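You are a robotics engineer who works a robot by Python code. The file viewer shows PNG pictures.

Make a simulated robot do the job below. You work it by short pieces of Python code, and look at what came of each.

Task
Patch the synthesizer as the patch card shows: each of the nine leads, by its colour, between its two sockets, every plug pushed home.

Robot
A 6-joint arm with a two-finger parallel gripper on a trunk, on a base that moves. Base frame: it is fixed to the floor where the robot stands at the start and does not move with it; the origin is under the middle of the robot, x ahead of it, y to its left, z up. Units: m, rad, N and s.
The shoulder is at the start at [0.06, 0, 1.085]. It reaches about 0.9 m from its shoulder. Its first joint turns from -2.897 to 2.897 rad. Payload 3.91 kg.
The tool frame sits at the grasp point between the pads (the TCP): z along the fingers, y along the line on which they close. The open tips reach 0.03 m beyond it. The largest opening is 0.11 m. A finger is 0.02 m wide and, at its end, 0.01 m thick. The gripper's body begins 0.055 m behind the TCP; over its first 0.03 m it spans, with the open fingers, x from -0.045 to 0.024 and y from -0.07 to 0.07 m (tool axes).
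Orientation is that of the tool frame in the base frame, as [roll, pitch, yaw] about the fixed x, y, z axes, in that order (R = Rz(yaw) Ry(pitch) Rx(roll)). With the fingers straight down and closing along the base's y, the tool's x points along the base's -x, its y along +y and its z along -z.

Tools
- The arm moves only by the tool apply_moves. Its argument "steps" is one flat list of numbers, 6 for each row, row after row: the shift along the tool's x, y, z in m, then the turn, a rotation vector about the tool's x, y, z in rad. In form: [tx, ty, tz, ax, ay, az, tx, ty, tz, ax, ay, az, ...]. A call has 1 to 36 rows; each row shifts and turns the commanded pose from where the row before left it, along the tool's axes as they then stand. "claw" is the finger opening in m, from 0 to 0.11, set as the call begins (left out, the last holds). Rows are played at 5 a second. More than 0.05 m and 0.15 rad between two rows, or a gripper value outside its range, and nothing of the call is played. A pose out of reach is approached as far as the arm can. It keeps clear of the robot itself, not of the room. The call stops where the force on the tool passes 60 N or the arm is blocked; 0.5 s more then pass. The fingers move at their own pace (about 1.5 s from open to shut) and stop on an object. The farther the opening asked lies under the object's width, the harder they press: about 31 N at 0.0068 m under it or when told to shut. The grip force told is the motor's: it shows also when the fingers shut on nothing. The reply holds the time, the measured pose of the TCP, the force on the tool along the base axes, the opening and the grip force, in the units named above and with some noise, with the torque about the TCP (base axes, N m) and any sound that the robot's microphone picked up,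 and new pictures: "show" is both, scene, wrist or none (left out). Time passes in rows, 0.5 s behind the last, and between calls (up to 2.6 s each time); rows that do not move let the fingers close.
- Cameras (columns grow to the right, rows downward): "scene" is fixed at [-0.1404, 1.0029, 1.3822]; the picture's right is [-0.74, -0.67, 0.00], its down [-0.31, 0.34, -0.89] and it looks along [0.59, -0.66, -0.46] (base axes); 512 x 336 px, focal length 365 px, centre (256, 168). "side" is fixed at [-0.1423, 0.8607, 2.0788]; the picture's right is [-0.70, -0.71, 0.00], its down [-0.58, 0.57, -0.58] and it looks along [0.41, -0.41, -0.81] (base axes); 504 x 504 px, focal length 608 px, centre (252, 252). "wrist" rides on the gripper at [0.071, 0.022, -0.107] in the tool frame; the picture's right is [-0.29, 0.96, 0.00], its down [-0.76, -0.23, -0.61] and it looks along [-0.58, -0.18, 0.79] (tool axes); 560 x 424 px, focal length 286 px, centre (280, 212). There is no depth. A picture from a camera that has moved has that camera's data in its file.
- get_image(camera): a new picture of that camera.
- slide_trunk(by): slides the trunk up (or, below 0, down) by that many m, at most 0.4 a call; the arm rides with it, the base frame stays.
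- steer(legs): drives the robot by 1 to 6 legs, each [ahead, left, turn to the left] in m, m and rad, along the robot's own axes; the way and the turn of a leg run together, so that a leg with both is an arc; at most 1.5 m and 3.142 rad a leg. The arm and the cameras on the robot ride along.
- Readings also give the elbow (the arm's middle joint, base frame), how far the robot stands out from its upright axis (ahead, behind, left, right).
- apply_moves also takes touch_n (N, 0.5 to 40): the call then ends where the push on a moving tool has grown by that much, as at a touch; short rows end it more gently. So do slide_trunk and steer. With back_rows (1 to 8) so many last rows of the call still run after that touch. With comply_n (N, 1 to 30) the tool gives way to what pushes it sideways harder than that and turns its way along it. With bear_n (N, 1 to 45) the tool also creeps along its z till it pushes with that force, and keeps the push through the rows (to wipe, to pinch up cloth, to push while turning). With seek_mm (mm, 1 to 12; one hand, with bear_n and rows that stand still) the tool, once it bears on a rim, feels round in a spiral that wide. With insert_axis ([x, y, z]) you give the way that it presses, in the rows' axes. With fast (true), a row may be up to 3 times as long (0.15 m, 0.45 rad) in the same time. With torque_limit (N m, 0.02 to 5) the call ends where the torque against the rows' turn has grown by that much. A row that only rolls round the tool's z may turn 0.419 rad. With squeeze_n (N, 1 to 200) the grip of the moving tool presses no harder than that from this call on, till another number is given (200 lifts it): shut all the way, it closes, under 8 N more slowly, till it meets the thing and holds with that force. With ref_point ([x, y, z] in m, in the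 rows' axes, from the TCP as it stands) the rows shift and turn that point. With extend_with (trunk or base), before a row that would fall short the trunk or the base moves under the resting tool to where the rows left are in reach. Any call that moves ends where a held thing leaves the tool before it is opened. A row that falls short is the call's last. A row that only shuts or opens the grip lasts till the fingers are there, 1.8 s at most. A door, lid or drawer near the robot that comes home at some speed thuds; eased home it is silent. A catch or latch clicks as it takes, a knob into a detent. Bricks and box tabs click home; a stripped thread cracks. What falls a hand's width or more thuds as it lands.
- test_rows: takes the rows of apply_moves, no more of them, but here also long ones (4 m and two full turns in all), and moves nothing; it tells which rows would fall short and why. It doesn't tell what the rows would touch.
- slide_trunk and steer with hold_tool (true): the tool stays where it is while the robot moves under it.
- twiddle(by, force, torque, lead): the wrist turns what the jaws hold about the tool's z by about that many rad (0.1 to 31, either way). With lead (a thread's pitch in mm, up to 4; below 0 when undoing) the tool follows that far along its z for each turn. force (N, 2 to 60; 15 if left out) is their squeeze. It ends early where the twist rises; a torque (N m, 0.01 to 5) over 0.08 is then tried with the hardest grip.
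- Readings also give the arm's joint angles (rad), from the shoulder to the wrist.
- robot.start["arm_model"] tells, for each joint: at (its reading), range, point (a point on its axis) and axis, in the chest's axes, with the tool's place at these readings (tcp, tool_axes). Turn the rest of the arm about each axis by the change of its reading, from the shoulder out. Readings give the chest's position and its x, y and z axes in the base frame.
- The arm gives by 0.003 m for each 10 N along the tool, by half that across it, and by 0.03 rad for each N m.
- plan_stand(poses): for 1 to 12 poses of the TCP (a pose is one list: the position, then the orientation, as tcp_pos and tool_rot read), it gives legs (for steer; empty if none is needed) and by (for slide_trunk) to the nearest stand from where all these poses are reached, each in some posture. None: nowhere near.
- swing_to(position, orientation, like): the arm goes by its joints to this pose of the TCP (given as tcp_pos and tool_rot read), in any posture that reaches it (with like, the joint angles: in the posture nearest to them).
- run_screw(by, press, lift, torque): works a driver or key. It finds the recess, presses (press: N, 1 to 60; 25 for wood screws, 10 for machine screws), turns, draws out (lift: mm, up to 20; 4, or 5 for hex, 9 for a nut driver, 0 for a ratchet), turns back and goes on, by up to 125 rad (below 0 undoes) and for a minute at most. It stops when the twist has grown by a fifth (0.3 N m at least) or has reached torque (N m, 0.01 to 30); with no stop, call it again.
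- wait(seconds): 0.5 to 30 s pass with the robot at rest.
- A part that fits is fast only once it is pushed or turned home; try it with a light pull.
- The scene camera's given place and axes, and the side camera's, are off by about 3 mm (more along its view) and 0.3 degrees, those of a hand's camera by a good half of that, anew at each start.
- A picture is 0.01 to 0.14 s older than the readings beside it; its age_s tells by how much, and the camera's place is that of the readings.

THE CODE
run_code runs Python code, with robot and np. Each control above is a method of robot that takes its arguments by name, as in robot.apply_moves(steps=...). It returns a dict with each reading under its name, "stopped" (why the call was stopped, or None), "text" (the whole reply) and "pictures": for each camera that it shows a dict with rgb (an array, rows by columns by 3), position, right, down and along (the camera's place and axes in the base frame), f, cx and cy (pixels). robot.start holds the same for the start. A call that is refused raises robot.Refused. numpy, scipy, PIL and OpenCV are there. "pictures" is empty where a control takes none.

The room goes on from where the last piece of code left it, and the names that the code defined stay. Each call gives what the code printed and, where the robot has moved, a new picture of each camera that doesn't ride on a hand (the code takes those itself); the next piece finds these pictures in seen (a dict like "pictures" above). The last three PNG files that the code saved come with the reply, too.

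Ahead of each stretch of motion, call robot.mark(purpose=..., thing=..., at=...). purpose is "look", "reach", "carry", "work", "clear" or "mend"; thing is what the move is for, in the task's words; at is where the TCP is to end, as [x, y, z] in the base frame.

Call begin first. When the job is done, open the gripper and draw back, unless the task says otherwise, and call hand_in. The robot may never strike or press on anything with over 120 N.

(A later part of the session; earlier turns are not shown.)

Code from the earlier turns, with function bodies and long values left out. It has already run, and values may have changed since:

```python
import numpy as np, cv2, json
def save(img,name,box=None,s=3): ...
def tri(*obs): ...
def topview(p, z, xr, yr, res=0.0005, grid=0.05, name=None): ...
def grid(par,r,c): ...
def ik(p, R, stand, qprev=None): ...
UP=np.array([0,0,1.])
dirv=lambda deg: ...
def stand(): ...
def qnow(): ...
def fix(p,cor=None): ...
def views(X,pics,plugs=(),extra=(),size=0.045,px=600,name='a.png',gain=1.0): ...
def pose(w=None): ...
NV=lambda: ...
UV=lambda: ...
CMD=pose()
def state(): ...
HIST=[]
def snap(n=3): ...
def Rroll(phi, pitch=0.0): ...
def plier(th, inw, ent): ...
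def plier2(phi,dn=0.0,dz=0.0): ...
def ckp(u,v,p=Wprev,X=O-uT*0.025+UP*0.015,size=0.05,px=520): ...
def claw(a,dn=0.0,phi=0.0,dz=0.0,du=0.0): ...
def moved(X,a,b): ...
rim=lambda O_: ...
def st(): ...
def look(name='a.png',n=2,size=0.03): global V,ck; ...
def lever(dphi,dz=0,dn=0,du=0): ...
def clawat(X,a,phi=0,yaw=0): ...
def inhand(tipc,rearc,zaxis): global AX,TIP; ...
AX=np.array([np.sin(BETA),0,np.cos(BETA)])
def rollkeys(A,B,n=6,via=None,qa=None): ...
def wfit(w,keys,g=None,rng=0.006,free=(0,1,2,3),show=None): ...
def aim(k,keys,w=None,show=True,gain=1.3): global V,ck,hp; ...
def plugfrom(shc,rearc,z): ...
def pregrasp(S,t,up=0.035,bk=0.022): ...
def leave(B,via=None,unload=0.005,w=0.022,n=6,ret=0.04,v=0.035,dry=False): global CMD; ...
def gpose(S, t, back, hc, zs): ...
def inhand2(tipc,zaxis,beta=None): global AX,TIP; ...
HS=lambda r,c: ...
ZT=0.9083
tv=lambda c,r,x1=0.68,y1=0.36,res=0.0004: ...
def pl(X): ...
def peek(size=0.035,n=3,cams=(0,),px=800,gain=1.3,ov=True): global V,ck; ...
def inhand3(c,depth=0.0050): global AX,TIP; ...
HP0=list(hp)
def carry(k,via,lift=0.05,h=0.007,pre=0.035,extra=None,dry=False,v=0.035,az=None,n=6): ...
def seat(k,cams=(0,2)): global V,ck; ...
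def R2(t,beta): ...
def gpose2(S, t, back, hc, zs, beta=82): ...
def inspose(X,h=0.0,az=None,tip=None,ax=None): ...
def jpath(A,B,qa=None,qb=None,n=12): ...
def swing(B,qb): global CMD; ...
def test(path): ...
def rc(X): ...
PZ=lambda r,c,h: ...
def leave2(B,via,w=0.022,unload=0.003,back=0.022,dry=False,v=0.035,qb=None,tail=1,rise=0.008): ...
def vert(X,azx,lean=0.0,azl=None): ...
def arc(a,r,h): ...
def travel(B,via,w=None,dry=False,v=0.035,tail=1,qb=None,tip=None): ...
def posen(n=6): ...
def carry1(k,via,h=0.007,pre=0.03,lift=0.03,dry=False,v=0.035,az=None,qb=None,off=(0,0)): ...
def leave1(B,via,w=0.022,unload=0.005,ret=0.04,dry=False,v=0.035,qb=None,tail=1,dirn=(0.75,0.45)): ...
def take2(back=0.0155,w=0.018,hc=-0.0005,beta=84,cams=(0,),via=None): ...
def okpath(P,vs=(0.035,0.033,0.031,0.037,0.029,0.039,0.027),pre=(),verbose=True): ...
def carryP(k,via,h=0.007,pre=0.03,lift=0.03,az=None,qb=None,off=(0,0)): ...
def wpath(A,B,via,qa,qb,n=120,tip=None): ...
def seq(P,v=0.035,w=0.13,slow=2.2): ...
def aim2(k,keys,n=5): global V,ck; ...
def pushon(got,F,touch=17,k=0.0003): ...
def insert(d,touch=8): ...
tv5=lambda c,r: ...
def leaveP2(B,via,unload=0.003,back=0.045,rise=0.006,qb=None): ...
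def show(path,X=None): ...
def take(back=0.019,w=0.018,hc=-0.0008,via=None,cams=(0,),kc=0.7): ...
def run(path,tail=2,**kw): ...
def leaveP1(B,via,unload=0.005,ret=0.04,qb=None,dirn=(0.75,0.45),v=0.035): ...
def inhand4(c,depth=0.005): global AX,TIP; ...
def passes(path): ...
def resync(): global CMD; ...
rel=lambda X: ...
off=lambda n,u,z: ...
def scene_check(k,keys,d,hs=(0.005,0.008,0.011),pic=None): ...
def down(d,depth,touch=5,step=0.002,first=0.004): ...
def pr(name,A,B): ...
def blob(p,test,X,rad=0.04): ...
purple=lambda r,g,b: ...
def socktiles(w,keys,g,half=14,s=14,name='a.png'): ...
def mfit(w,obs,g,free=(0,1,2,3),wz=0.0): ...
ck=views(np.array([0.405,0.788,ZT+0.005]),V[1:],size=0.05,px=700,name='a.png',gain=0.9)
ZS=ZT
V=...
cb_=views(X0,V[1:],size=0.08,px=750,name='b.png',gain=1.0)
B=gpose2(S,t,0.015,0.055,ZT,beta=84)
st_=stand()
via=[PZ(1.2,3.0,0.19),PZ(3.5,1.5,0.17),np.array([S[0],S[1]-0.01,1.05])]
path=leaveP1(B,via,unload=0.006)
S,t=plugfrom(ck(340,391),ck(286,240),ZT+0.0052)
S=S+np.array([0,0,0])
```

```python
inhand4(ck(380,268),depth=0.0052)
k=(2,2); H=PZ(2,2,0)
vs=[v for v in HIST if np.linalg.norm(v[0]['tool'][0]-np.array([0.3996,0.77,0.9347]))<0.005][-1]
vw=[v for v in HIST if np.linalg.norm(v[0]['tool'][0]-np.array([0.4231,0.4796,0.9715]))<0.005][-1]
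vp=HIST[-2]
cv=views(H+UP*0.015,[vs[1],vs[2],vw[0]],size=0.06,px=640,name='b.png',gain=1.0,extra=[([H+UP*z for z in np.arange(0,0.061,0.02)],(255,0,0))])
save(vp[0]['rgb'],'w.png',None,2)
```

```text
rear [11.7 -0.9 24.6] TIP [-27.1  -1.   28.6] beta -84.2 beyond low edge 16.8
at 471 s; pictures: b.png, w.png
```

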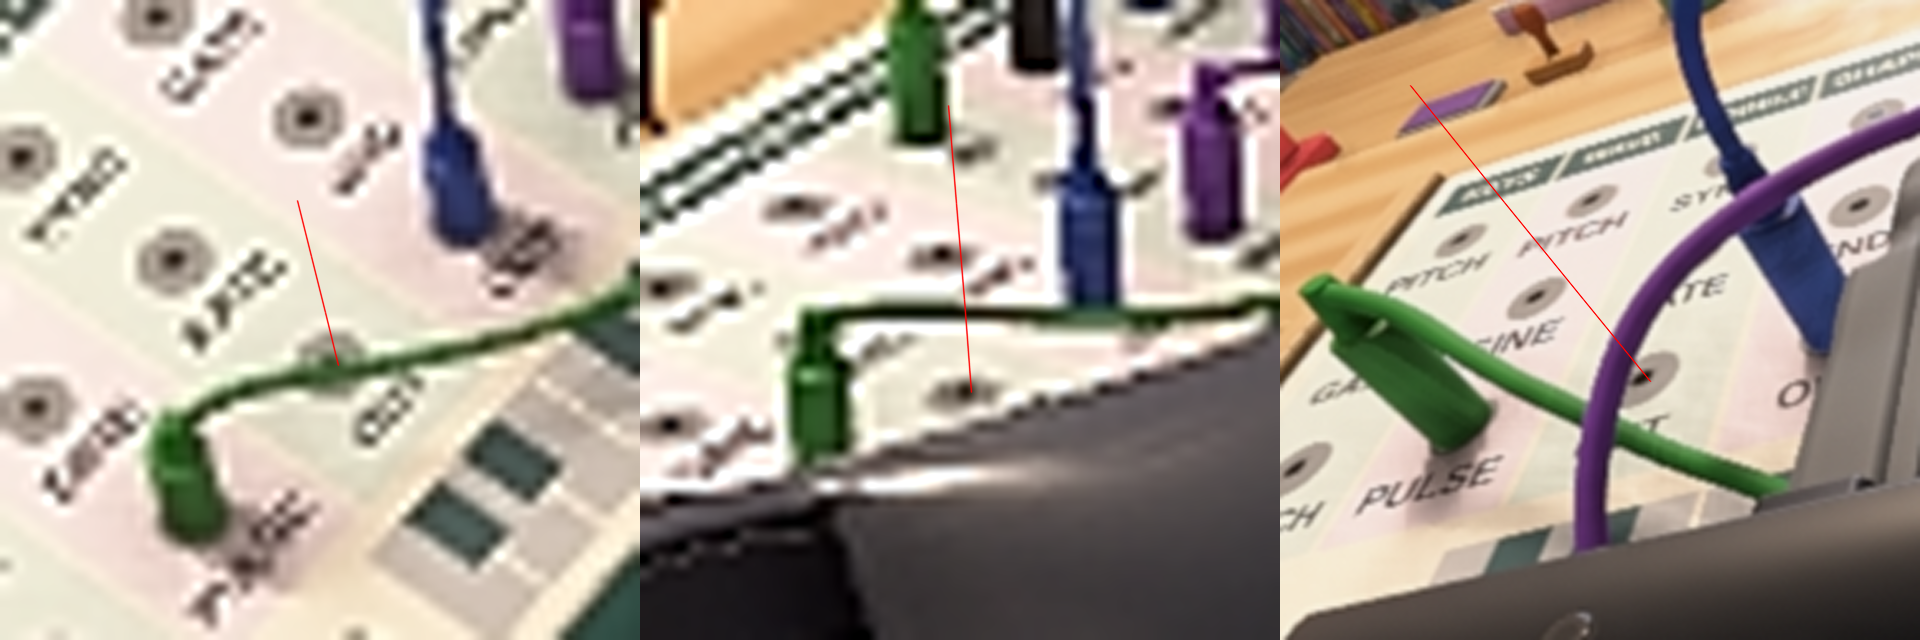

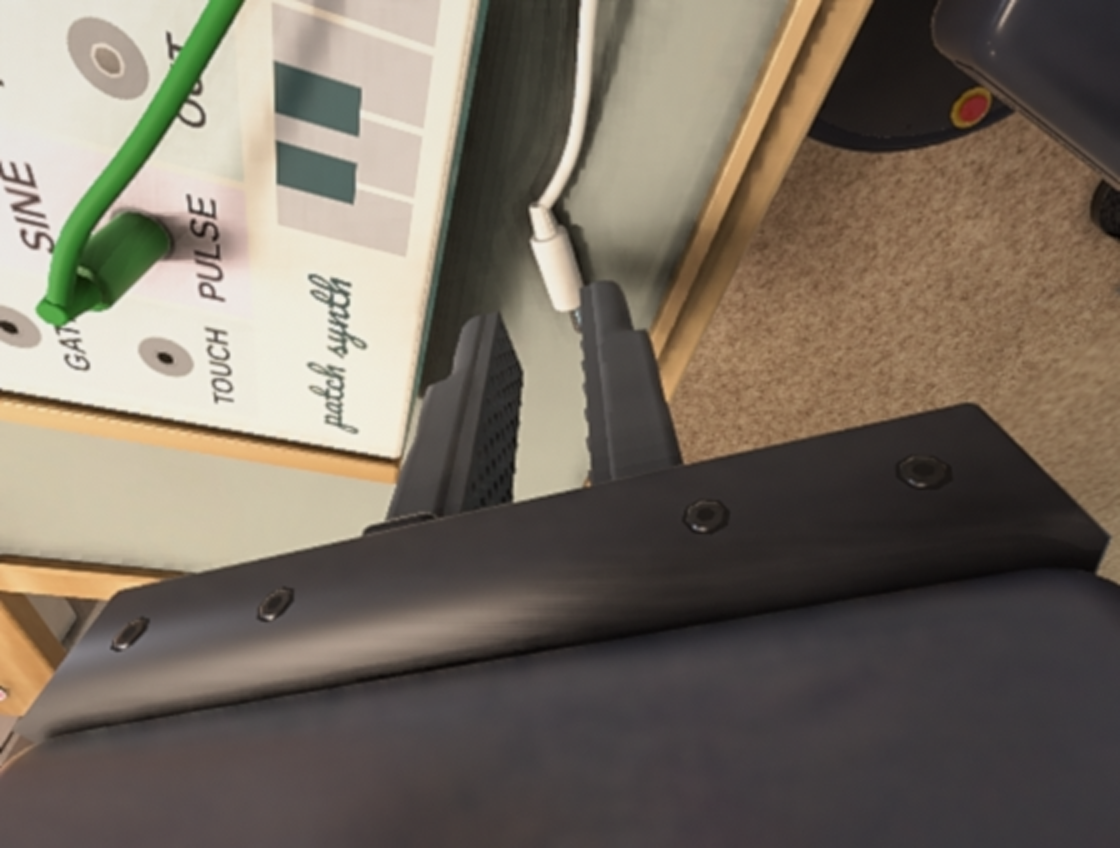

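```python
fw=fix(vp[0]); A_=[(62,270),(85,215),(135,152),(180,85),(222,8)]
Bs=[(175,420),(230,392),(300,376),(400,358),(500,338),(630,298)]
Bd=np.array(Bs,float); s_=np.concatenate([[0],np.cumsum(np.linalg.norm(np.diff(Bd,axis=0),axis=1))]); ss=np.linspace(0,s_[-1],200); Bd=np.stack([np.interp(ss,s_,Bd[:,i]) for i in(0,1)],1)
for a in A_:
    X,e=min((tri((fw,a[0]/2,a[1]/2),cv(*b)) for b in Bd),key=lambda r:r[1][0]); print(rc(X),e)
resync()
E=inspose(grid(HP0,*k),0.006); print(qnow(),[np.round(q,2) for q in ik(*E,stand())])
via=[np.array([0.335,0.575,1.06]),PZ(2.0,1.9,0.15)]
for qb in ik(E[0]+UP*0.05,E[1],stand()):
    P=carryP(k,via,h=0.006,pre=0.05,off=(0.003,0),qb=qb,lift=0.05); path=seq(P); print(len(path)); show(path,TIP)
```

```text
[ 1.9  1.1 25.3] [0.0002, 0.0002]
[ 2.   1.5 23.9] [0.0, 0.0]
[ 2.3  1.8 20.7] [0.0, 0.0]
[ 2.5  2.2 14.9] [0.0001, 0.0001]
[2.6 2.5 7.6] [0.0, 0.0]
resync [-0.002 -0.003 -0.005] [-1.8  0.5 -0.3]
[-0.707  0.414  1.223  0.101  1.511 -1.644] [array([-0.87,  0.25,  1.87, -2.  ,  0.8 , -0.9 ]), array([-0.87,  0.25,  1.87,  1.14, -0.8 ,  2.25])]
21
rows 20 ok True qend [-0.87  0.25  1.87 -2.    0.8  -0.9 ] min|q6| 0.75 maxstep [0.04 0.05 0.09 0.14 0.1  0.12]
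[[ 0.41  0.4   0.31  0.24  0.19  0.17  0.16  0.16  0.17  0.19  0.25]
 [ 0.1   0.1  -0.1  -0.31 -0.55 -0.8  -1.06 -1.34 -1.62 -1.88 -2.  ]
 [ 1.51  1.66  1.56  1.46  1.35  1.23  1.11  0.98  0.85  0.75  0.8 ]
 [-1.64 -1.63 -1.58 -1.52 -1.46 -1.39 -1.32 -1.25 -1.18 -1.07 -0.9 ]]
[[5.2, 0.5, -41.6], [5.2, 0.5, 8.4], [5.0, 0.7, 36.3], [4.6, 0.9, 62.4], [4.1, 1.2, 84.7], [3.5, 1.4, 100.7], [2.9, 1.6, 107.5], [2.4, 1.8, 102.5], [2.1, 2.0, 83.3], [2.0, 2.0, 45.1], [2.0, 2.0, 5.1]]
body low [36, 86, 108, 120, 125, 125, 119, 102, 74, 35, -4]
every row is in reach
50
rows 49 ok True qend [-0.87  0.25  1.87  1.14 -0.8   2.25] min|q6| 0.02 maxstep [0.03 0.04 0.09 0.09 0.11 0.13]
[[ 0.41  0.4   0.33  0.26  0.19  0.14  0.09  0.05  0.01 -0.01 -0.03 -0.05 -0.06 -0.06 -0.06 -0.06 -0.06 -0.04 -0.    0.05  0.08  0.1   0.13  0.16  0.23]
 [ 0.1   0.1   0.16  0.23  0.29  0.35  0.41  0.47  0.54  0.6   0.66  0.72  0.79  0.85  0.9   0.95  0.99  1.    1.01  1.03  1.08  1.14  1.2   1.27  1.17]
 [ 1.51  1.65  1.56  1.47  1.38  1.29  1.2   1.1   1.01  0.92  0.83  0.73  0.64  0.55  0.47  0.38  0.27  0.07 -0.12 -0.32 -0.43 -0.52 -0.61 -0.71 -0.78]
 [-1.64 -1.63 -1.44 -1.25 -1.06 -0.87 -0.68 -0.48 -0.29 -0.1   0.09  0.28  0.47  0.65  0.83  0.98  1.11  1.14  1.14  1.22  1.38  1.56  1.75  1.95  2.2 ]]
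[[5.2, 0.5, -41.6], [5.2, 0.5, 8.6], [5.1, 0.6, 19.5], [5.0, 0.6, 29.9], [4.9, 0.7, 39.7], [4.8, 0.8, 49.0], [4.7, 0.9, 57.8], [4.5, 1.0, 65.9], [4.4, 1.0, 73.5], [4.2, 1.1, 80.4], [4.0, 1.2, 86.5], [3.9, 1.3, 91.9], [3.7, 1.3, 96.6], [3.5, 1.4, 100.3], [3.4, 1.5, 103.2], [3.2, 1.5, 105.4], [3.0, 1.6, 107.2], [2.7, 1.7, 106.9], [2.4, 1.8, 102.3], [2.2, 1.9, 92.9], [2.1, 2.0, 85.8], [2.0, 2.0, 78.5], [2.0, 2.0, 69.8], [1.9, 2.0, 59.4], [2.0, 2.0, 17.1]]
body low [36, 86, 88, 90, 93, 99, 94, 87, 79, 73, 68, 66, 68, 72, 72, 75, 77, 71, 61, 50, 51, 56, 55, 48, 7]
every row is in reach
at 471 s; pictures: scene, side
```

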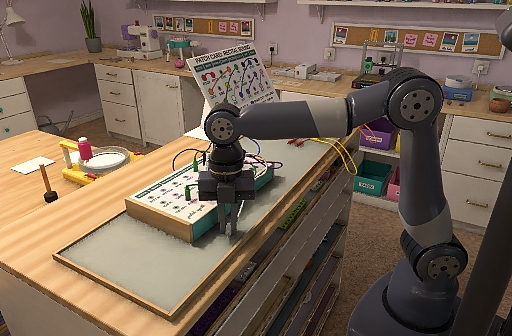

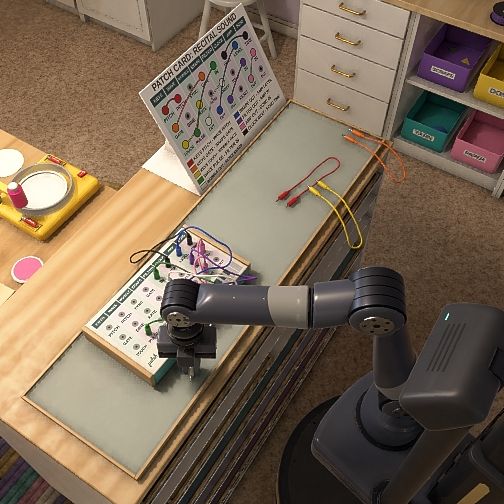

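```python
qb=ik(E[0]+UP*0.05,E[1],stand())[0]
P=carryP(k,via,h=0.007,pre=0.05,off=(0.003,0),qb=qb,lift=0.05); path=seq(P)
if passes(path):
    robot.mark(purpose='carry',thing='white lead, second plug to WOBBLE OUT',at=[float(x) for x in path[-1][0]])
    r=run(path); hp=[0.4835,0.509,0.9545,0.166,0.038,0.038]
    d=aim2(k,[(0,0),(0,1),(1,1),(1,0),(0,2),(0,3),(1,3)])
```

```text
rows 20 ok True qend [-0.87  0.24  1.87 -2.    0.8  -0.9 ] min|q6| 0.75 maxstep [0.04 0.05 0.09 0.14 0.1  0.12]
t 475.5 tcp [0.4134, 0.5518, 0.9879] F [0.6, 0.2, 0.1] M [0.02, -0.02, 0.02] w 0.0108 ff 31.1 q [-0.871, 0.251, 0.0, 1.871, -2.014, 0.805, -0.878] stop None
  >> ['mean force: [0.08, -0.16, 0.13]', "joints allow a turn about the tool's z of: [3.84, -2.094]"]
  err mm [ 1.   0.3 -3.9] rot [0.004 0.    0.002]
[((0, 0), 48, [0.2, -0.1]), ((0, 1), 34, [2.0, -0.6]), ((1, 1), 9, [-4.0, 4.7]), ((1, 0), 53, [-0.0, 1.3]), ((0, 2), 13, [1.9, -3.0]), ((0, 3), 49, [-0.6, 0.3]), ((1, 3), 56, [-0.1, -0.3])]
[0.4758 0.504  0.9583 0.1692 0.038  0.038 ]
hole-tip n,u,z [-8.53 -3.02  1.18] axis [0.    0.004]
at 476 s; pictures: scene, side, a.png, w.png
```

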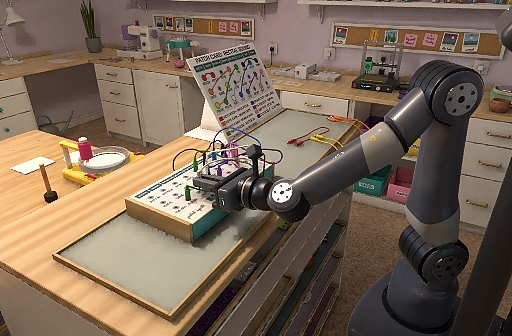

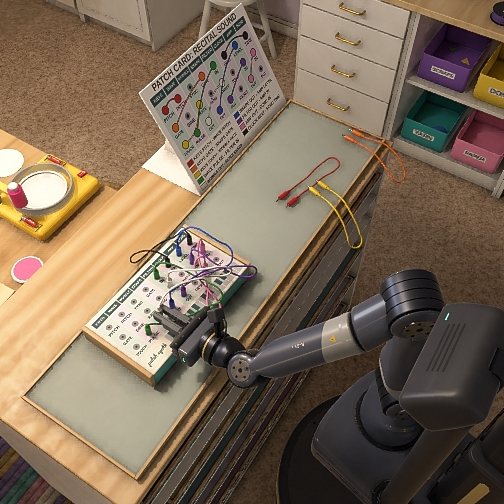

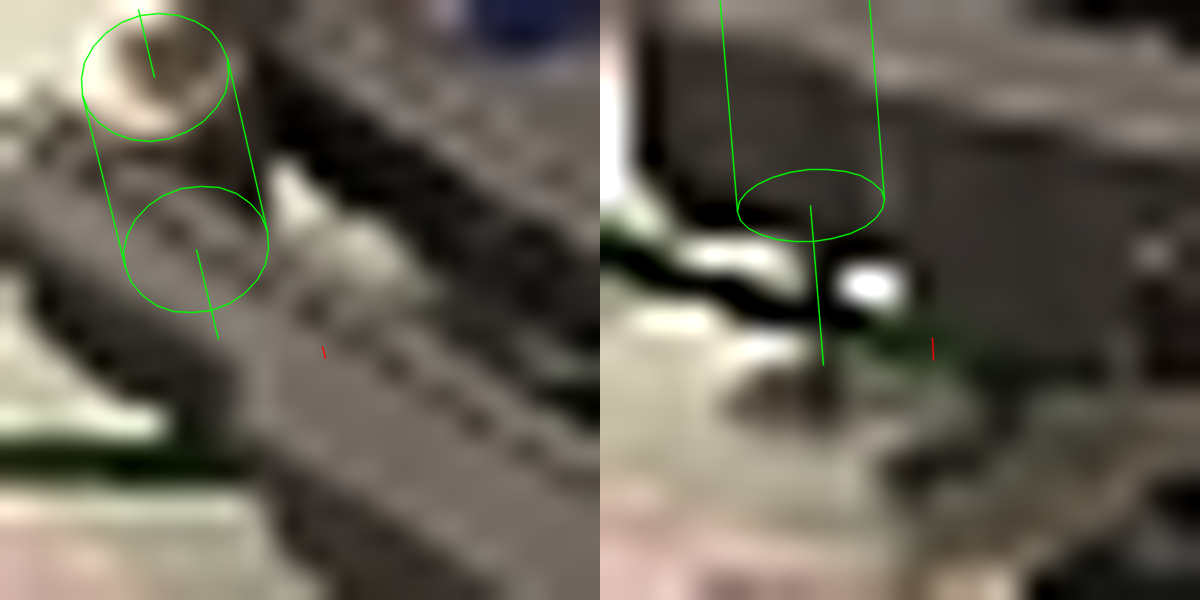

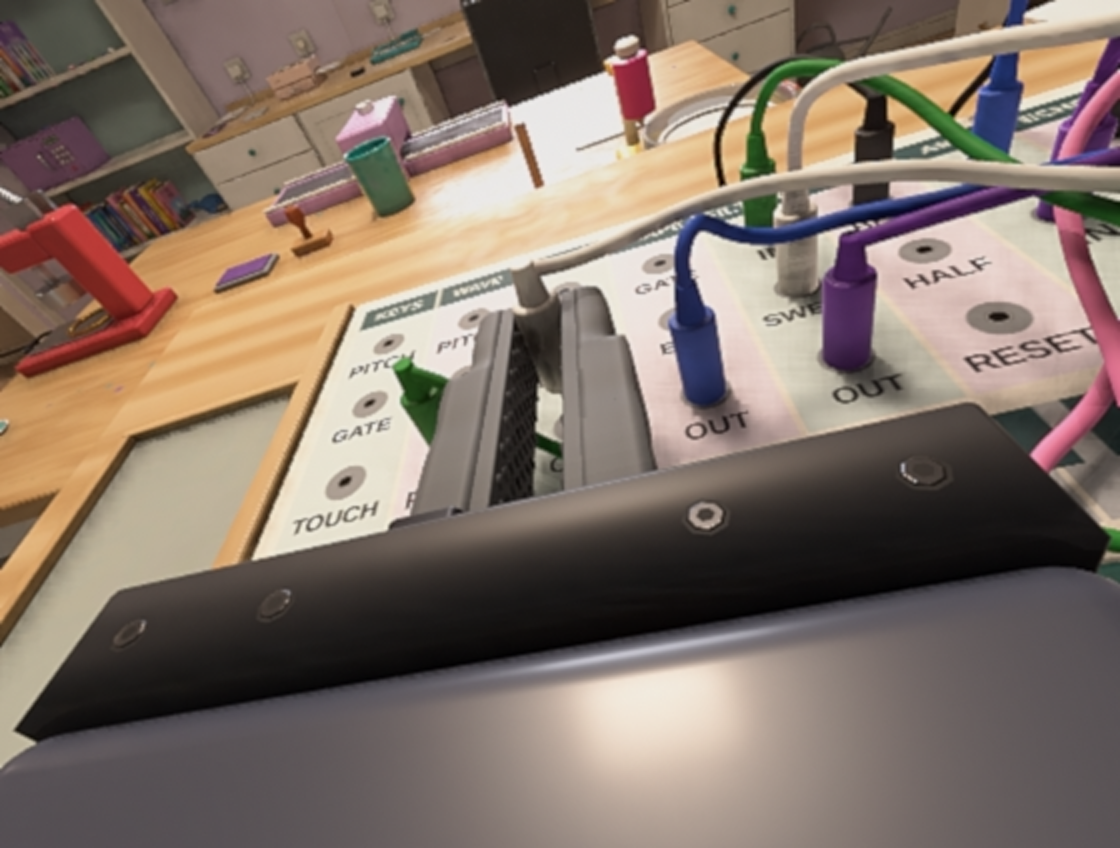

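```python
hp=[0.4835,0.509,0.9545,0.166,0.038,0.038]
keys=[(0,0),(1,0),(2,0),(0,3),(1,5),(2,5)]
d=aim2(k,keys)
scene_check(k,[(0,0),(0,1),(0,2),(1,1),(1,0),(2,0)],d,hs=(0.004,0.006,0.012))
p_,R_=pose(V[0]); ck=views(grid(hp,*k)+UP*0.012,V[:1],size=0.03,px=800,name='w.png',gain=1.2,plugs=[(p_+R_@(TIP-AX*0.0135),R_@AX)],extra=[([grid(hp,*k),grid(hp,*k)+UP*0.002],(255,0,0))])
```

```text
[((0, 0), 48, [-0.1, -0.2]), ((1, 0), 53, [0.1, -0.2]), ((2, 0), 58, [0.2, 0.0]), ((0, 3), 49, [-6.9, 1.9]), ((1, 5), 61, [-0.0, -0.1]), ((2, 5), 67, [0.1, 0.0])]
[0.4829 0.5093 0.9541 0.1697 0.038  0.038 ]
hole-tip n,u,z [-0.74  1.11 -3.04] axis [0.    0.004]
offs [[0.19, 0.16], [-0.04, 0.14], [0.01, -0.08], [0.4, -0.09], [0.13, 0.12], [0.32, -0.05]]
pin n relative to the hole (h,n,min,max) [(4, 0.25, 61, 119), (6, 0.25, 22, 65), (12, -0.5, 26, 186)]  wrist says 0.74
at 476 s; pictures: a.png, w.png
```

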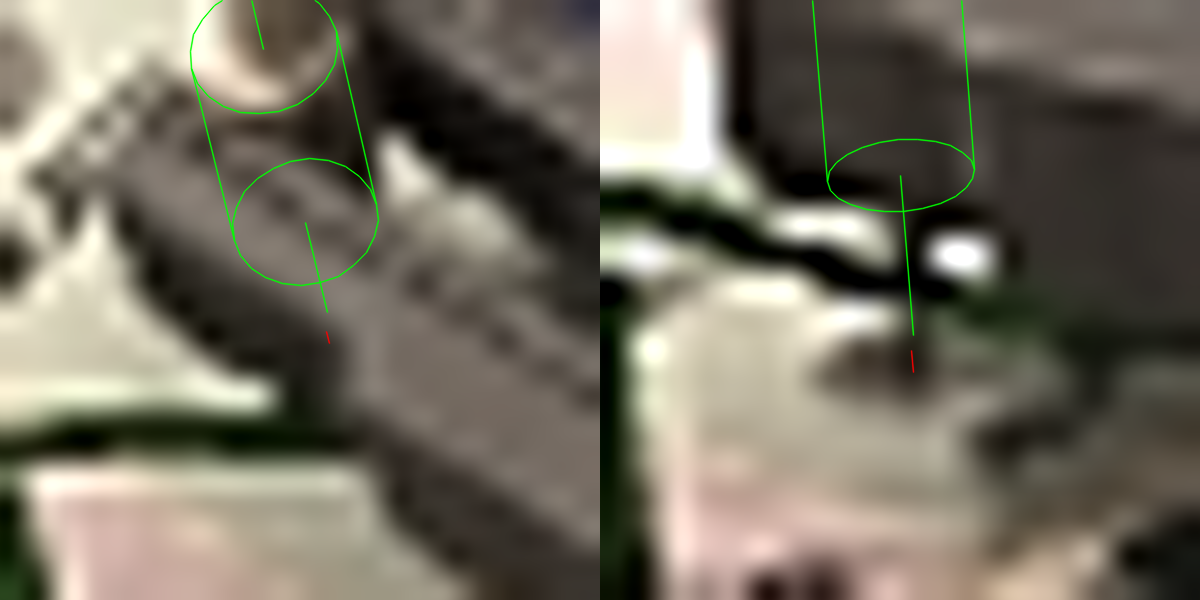

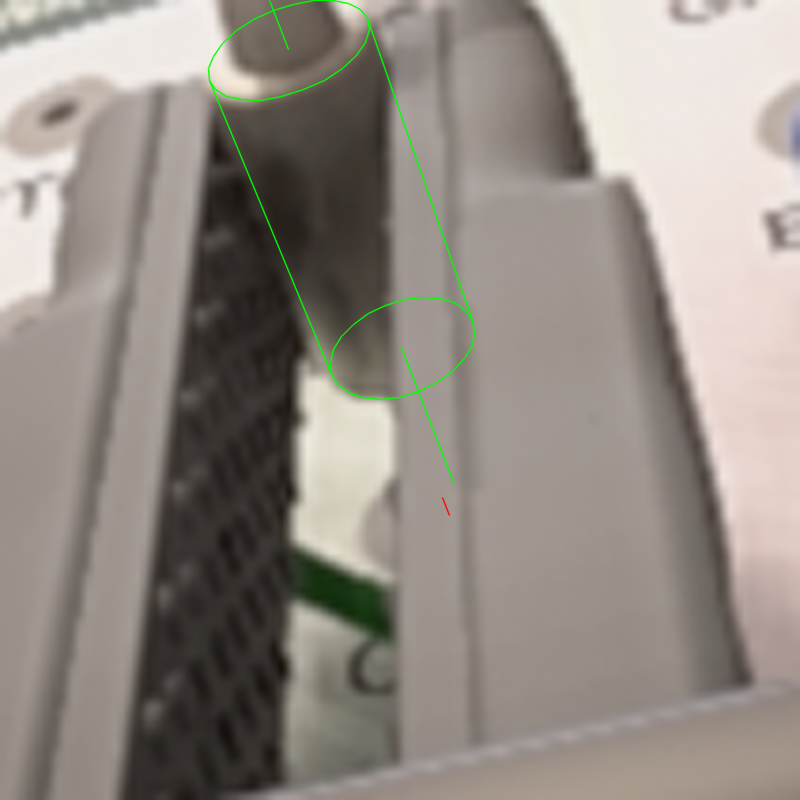

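```python
d=NV()*-0.0002+UV()*0.0011+UP*-0.0035
robot.mark(purpose='work',thing='white lead, push plug into WOBBLE OUT',at=[float(x) for x in CMD[0]+d-UP*0.0135])
r,ok=insert(d); print(ok)
seat(k)
```

```text
rows 7 ok True qend [-0.87  0.27  1.88 -2.03  0.82 -0.86] min|q6| 0.80 maxstep [0.   0.   0.   0.01 0.   0.02]
t 477.7 tcp [0.4112, 0.5547, 0.9782] F [1.5, -0.1, 3.2] M [0.02, -0.11, -0.01] w 0.0108 ff 31.3 q [-0.874, 0.274, 0.0, 1.881, -2.042, 0.826, -0.836] stop None
  >> ["joints allow a turn about the tool's z of: [3.84, -2.094]"]
  err mm [ 2.2 -0.1  0.4] rot [ 0.005 -0.007 -0.   ]
depth 3.7
rows 9 ok True qend [-0.87  0.3   1.9  -2.08  0.84 -0.79] min|q6| 0.82 maxstep [0.   0.   0.   0.01 0.01 0.01]
t 479.7 tcp [0.4116, 0.553, 0.9696] F [-2.0, 0.1, 20.7] M [0.14, -0.24, 0.02] w 0.0108 ff 31.3 q [-0.874, 0.298, 0.0, 1.895, -2.086, 0.855, -0.775] stop None
  >> ["joints allow a turn about the tool's z of: [3.665, -2.094]", 'heard: snap']
  err mm [1.  1.3 6.4] rot [ 0.014 -0.018 -0.   ]
depth 14.0
True
at 480 s; pictures: scene, side, a.png
```

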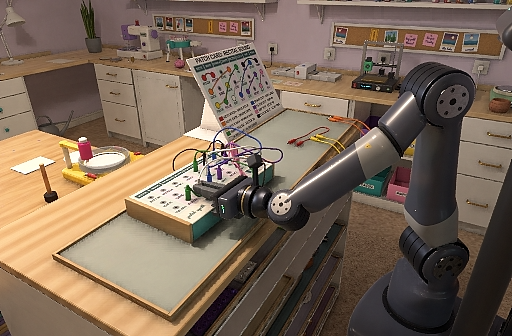

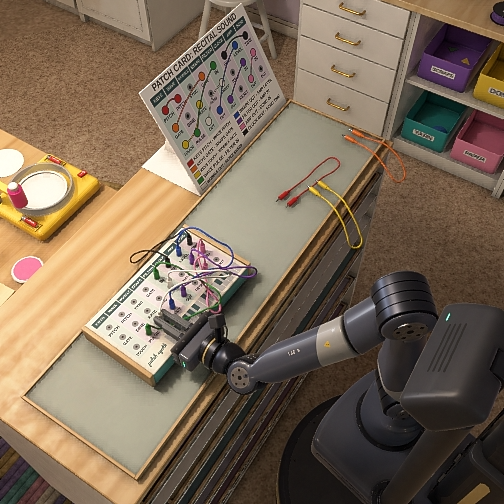

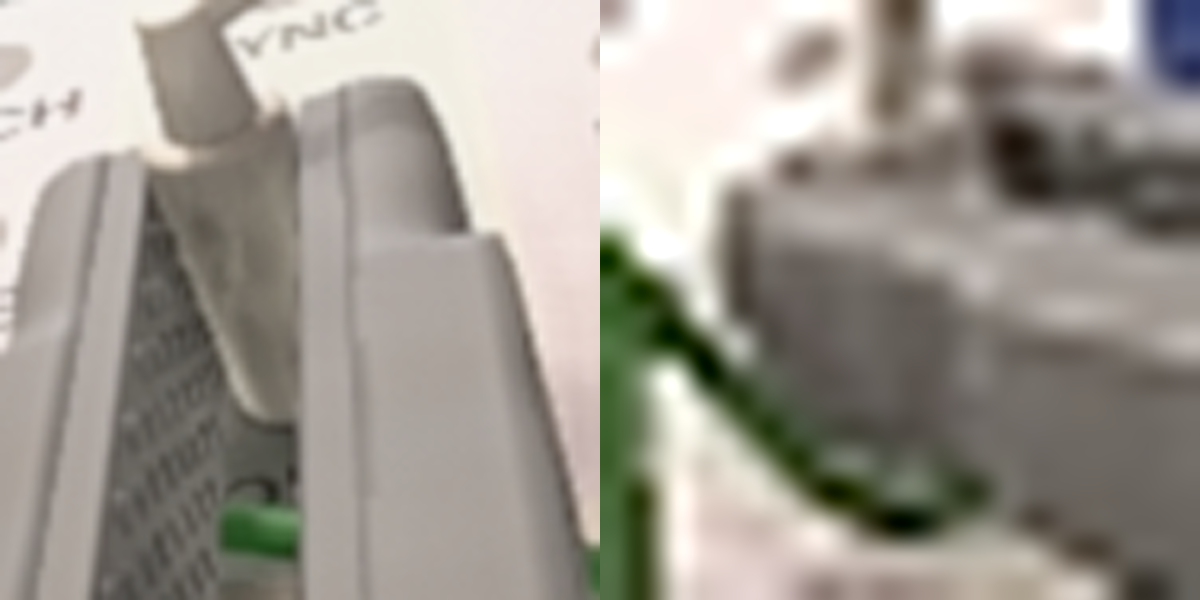

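```python
V=snap(6)
ck=views(np.array([0.475,0.02,ZT+0.005]),V[1:],size=0.05,px=750,name='a.png',gain=1.0)
topview(fix(V[1]),ZT+0.005,(0.25,0.68),(-0.25,0.36),name='t.png'); save(V[0]['rgb'],'w.png',None,2)
```

```text
at 480 s; pictures: a.png, t.png, w.png
```

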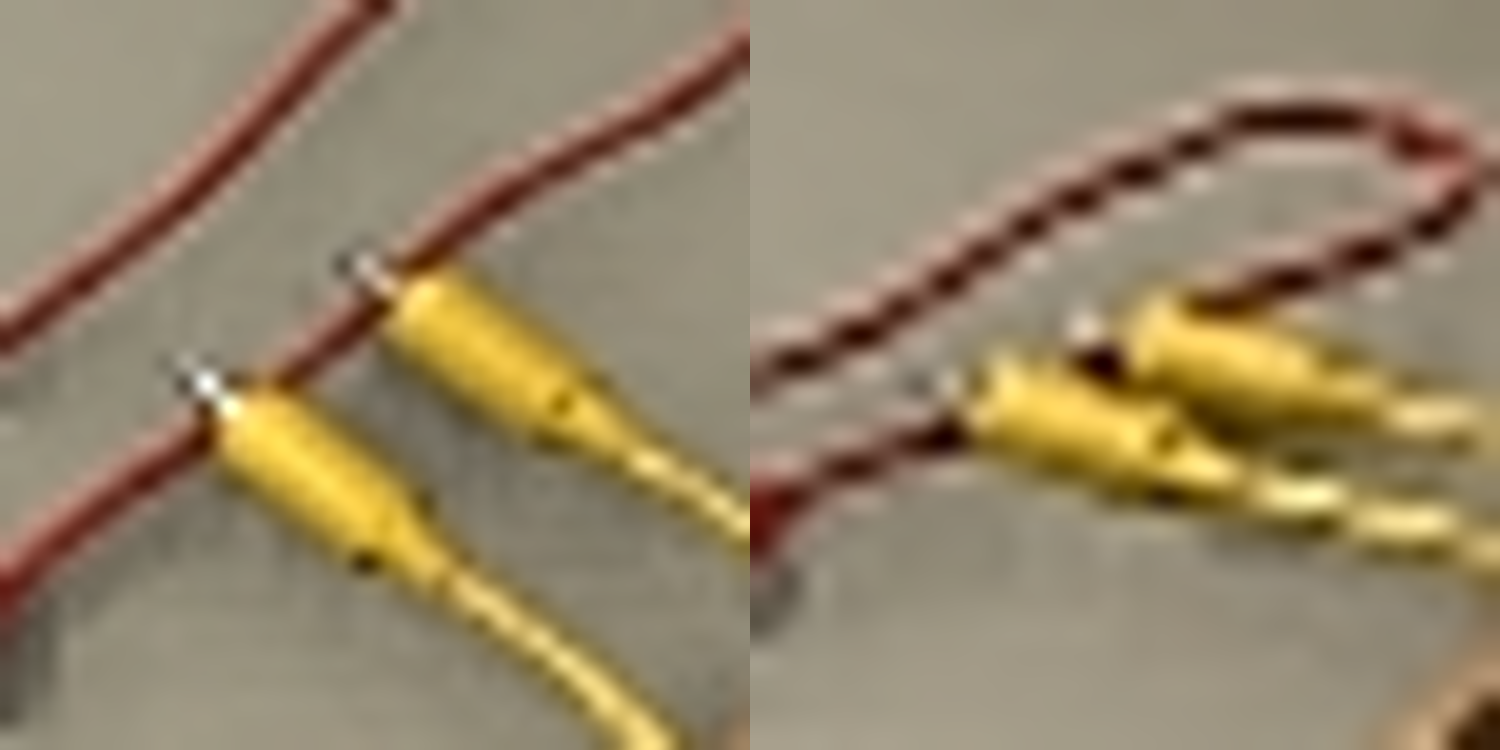

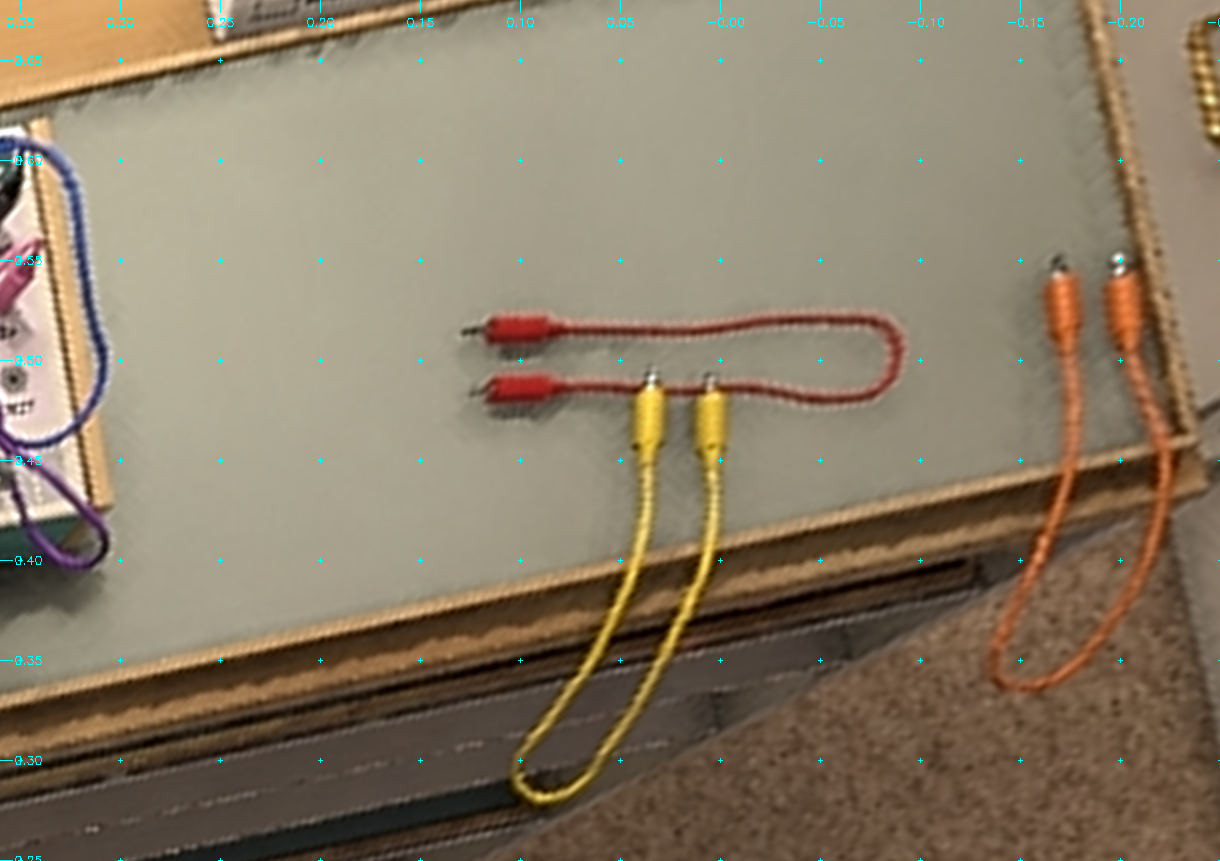

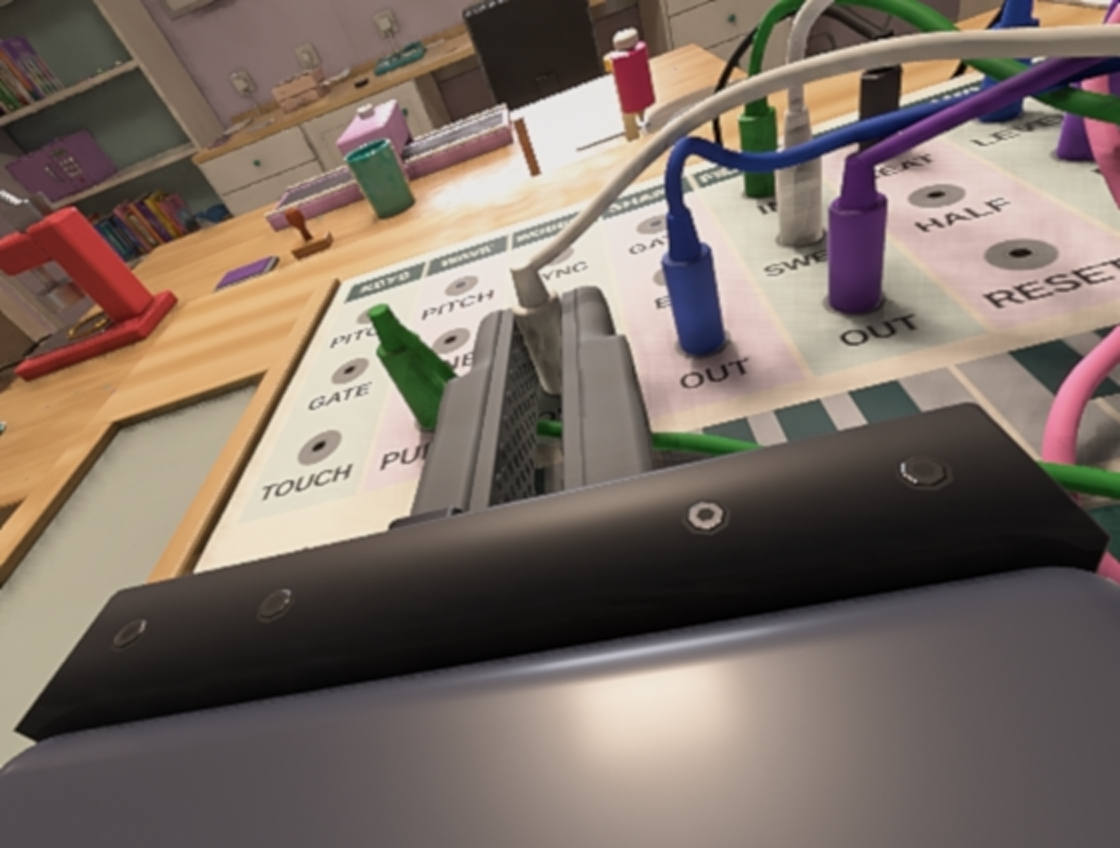

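```python
for a,b in [((185,365),(925,378)),((245,415),(1000,398)),((395,530),(1160,450))]: print(tri(ck(*a),ck(*b)))
S,t=plugfrom(ck(245,415),ck(395,530),ZT+0.006)
S=S+np.array([0.0005,-0.0005,0]); S[2]=ZT+0.0052; t=dirv(-2)
B=gpose(S,t,0.034,0.027,ZS); st_=stand(); qs=ik(*B,st_); print(qnow(),[np.round(q,2) for q in qs])
via=[PZ(3.1,2.0,0.14),PZ(1.0,4.0,0.24),np.array([0.52,0.20,1.17]),np.array([0.46,0.04,1.06])]
path=leaveP2(B,via,unload=0.0065,back=0.04,rise=0.008,qb=qs[1]); print(len(path)); show(path)
```

```text
(array([0.4951, 0.035 , 0.9147]), [0.0004, 0.0004])
(array([0.4831, 0.0366, 0.9158]), [0.0002, 0.0002])
(array([0.4572, 0.0382, 0.9163]), [0.001, 0.001])
S [0.4838 0.0354 0.9143] az -1.8 len 26.5
[-0.874  0.298  1.895 -2.086  0.855 -0.775] [array([0.68, 0.2 , 1.67, 0.86, 0.68, 1.97]), array([ 0.68,  0.2 ,  1.67, -2.28, -0.68, -1.17])]
35
rows 34 ok True qend [ 0.68  0.2   1.67 -2.28 -0.68 -1.17] min|q6| 0.00 maxstep [0.09 0.08 0.04 0.04 0.1  0.04]
[[ 0.3   0.29  0.25  0.09 -0.01 -0.08 -0.12 -0.14 -0.15 -0.15 -0.15 -0.14 -0.12 -0.1  -0.06  0.    0.11  0.2 ]
 [-2.09 -2.06 -2.03 -2.02 -2.08 -2.13 -2.16 -2.16 -2.16 -2.16 -2.17 -2.16 -2.16 -2.17 -2.17 -2.2  -2.25 -2.28]
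 [ 0.86  0.83  0.86  0.76  0.57  0.41  0.29  0.2   0.13  0.06 -0.   -0.06 -0.13 -0.2  -0.29 -0.4  -0.56 -0.68]
 [-0.78 -0.81 -0.84 -0.91 -0.97 -1.02 -1.04 -1.05 -1.05 -1.05 -1.05 -1.05 -1.05 -1.05 -1.06 -1.08 -1.13 -1.17]]
[[1.9, 2.0, 5.1], [1.9, 2.0, 11.6], [2.4, 2.0, 15.0], [2.9, 2.2, 66.5], [2.5, 3.1, 125.7], [2.2, 4.4, 160.8], [2.0, 5.8, 176.1], [2.0, 6.9, 181.3], [2.0, 7.9, 181.4], [2.0, 8.9, 178.4], [2.1, 9.7, 173.0], [2.2, 10.6, 165.3], [2.3, 11.4, 154.5], [2.5, 12.4, 139.6], [2.8, 13.4, 117.8], [3.1, 14.5, 83.8], [3.5, 15.4, 30.3], [3.7, 15.7, -11.7]]
body low [-31, -24, -21, 26, 81, 113, 128, 135, 137, 136, 134, 129, 122, 113, 98, 74, 35, 5]
every row is in reach
at 480 s; pictures: scene, side
```

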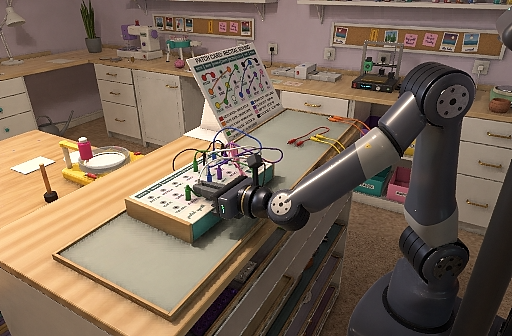

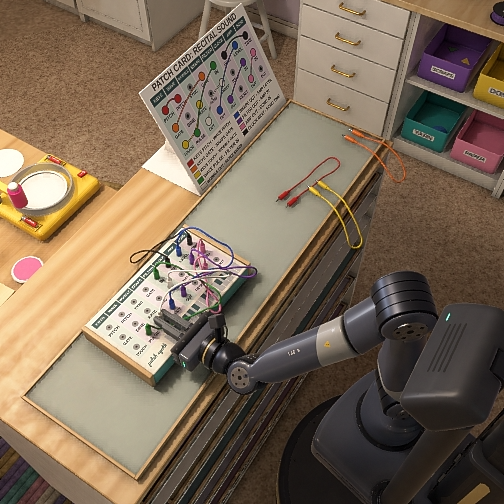

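```python
robot.mark(purpose='reach',thing='yellow lead, first plug',at=[float(x) for x in B[0]])
r=run(path,tail=1,claw=0.02)
peek(gain=1.0,cams=(0,1),px=750)
```

```text
rows 34 ok True qend [ 0.68  0.2   1.67 -2.28 -0.68 -1.17] min|q6| 0.00 maxstep [0.09 0.08 0.04 0.04 0.1  0.04]
t 487.5 tcp [0.4325, 0.0349, 0.9571] F [-0.6, 0.8, 0.1] M [-0.01, 0.0, -0.04] w 0.0195 ff 0.1 q [0.688, 0.197, 0.0, 1.676, -2.264, -0.674, -1.19] stop None
  >> ["joints allow a turn about the tool's z of: [4.189, -1.745]"]
  err mm [-0.8 -1.7 -4.2] rot [ 0.004 -0.002  0.002]
corner [-34.7  -1.6  22.8]
at 488 s; pictures: scene, side, a.png
```

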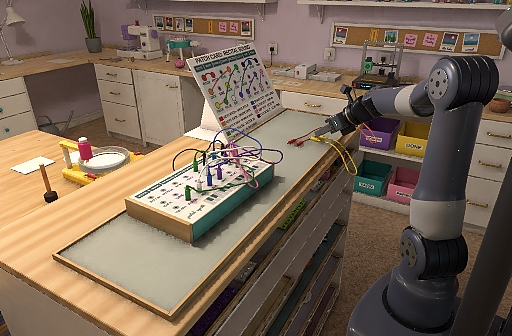

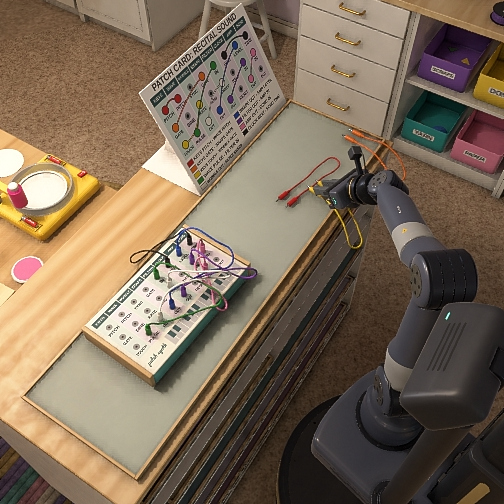

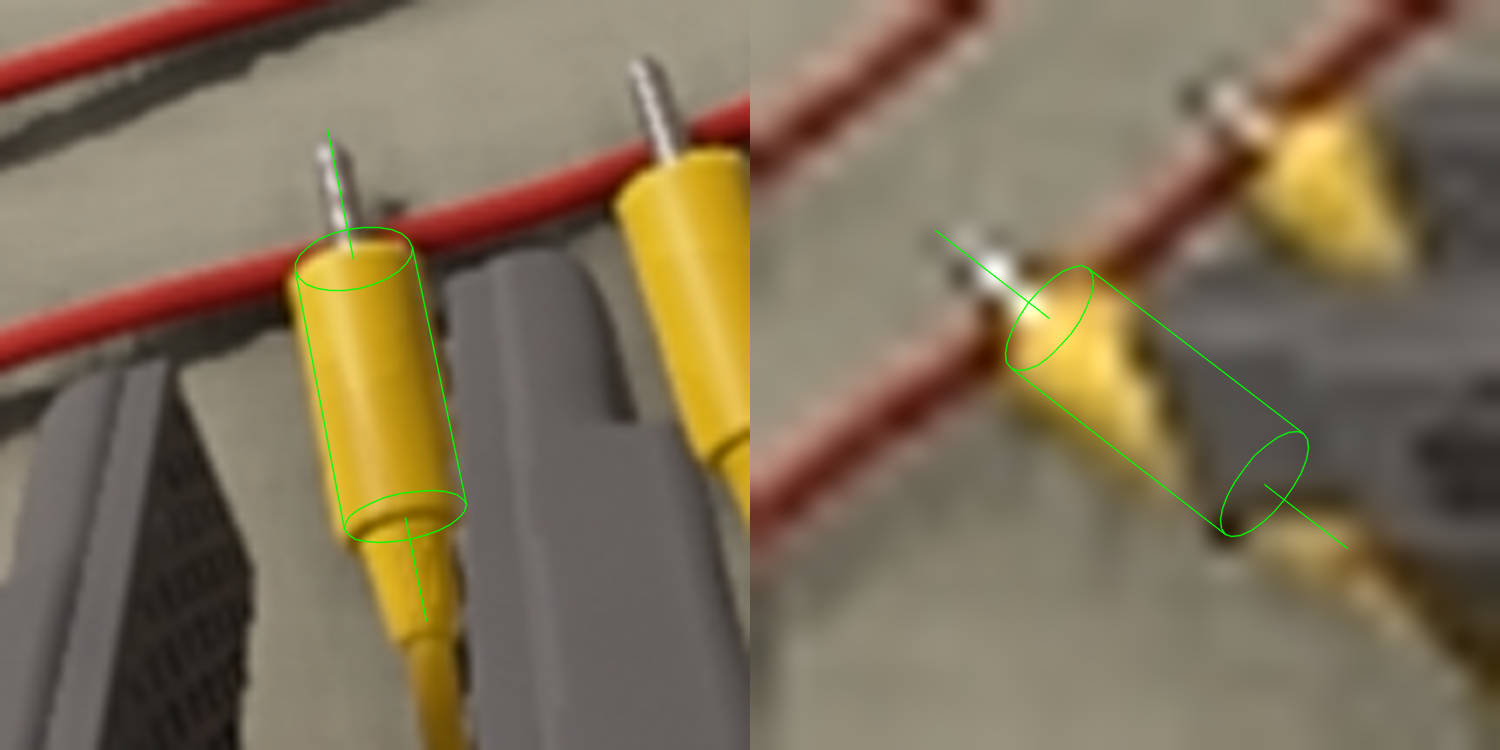

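```python
S,t=plugfrom(ck(352,271),ck(403,531),ZT+0.0052)
robot.mark(purpose='reach',thing='yellow lead, first plug',at=[float(x) for x in gpose(S,t,0.019,-0.0008,ZS)[0]])
take(back=0.019,w=0.018,hc=-0.001)
```

```text
S [0.4831 0.0353 0.9135] az -2.2 len 26.1
offset [-0.8 -1.7 -4.2]
rows 5 ok True qend [ 0.66  0.25  1.68 -2.22 -0.61 -1.23] min|q6| 0.61 maxstep [0.01 0.02 0.01 0.02 0.02 0.02]
t 488.8 tcp [0.4475, 0.0358, 0.9348] F [-0.4, -0.2, 4.1] M [-0.06, -0.06, 0.0] w 0.018 ff 0.1 q [0.66, 0.255, 0.0, 1.688, -2.201, -0.607, -1.257] stop None
  >> ["joints allow a turn about the tool's z of: [4.189, -1.745]"]
  err mm [ 0.7 -0.9 -1.5] rot [ 0.001 -0.007  0.006]
t 489.5 tcp [0.4477, 0.0354, 0.9348] F [0.0, -1.2, 3.7] M [-0.07, -0.05, 0.0] w 0.0106 ff 31.4 q [0.656, 0.253, 0.0, 1.688, -2.211, -0.602, -1.237] stop None
  >> ['mean force: [-0.08, -0.74, 3.64]', "joints allow a turn about the tool's z of: [4.189, -1.745]"]
corner [-17.5  -0.7   0.6]
at 490 s; pictures: scene, side, a.png
```

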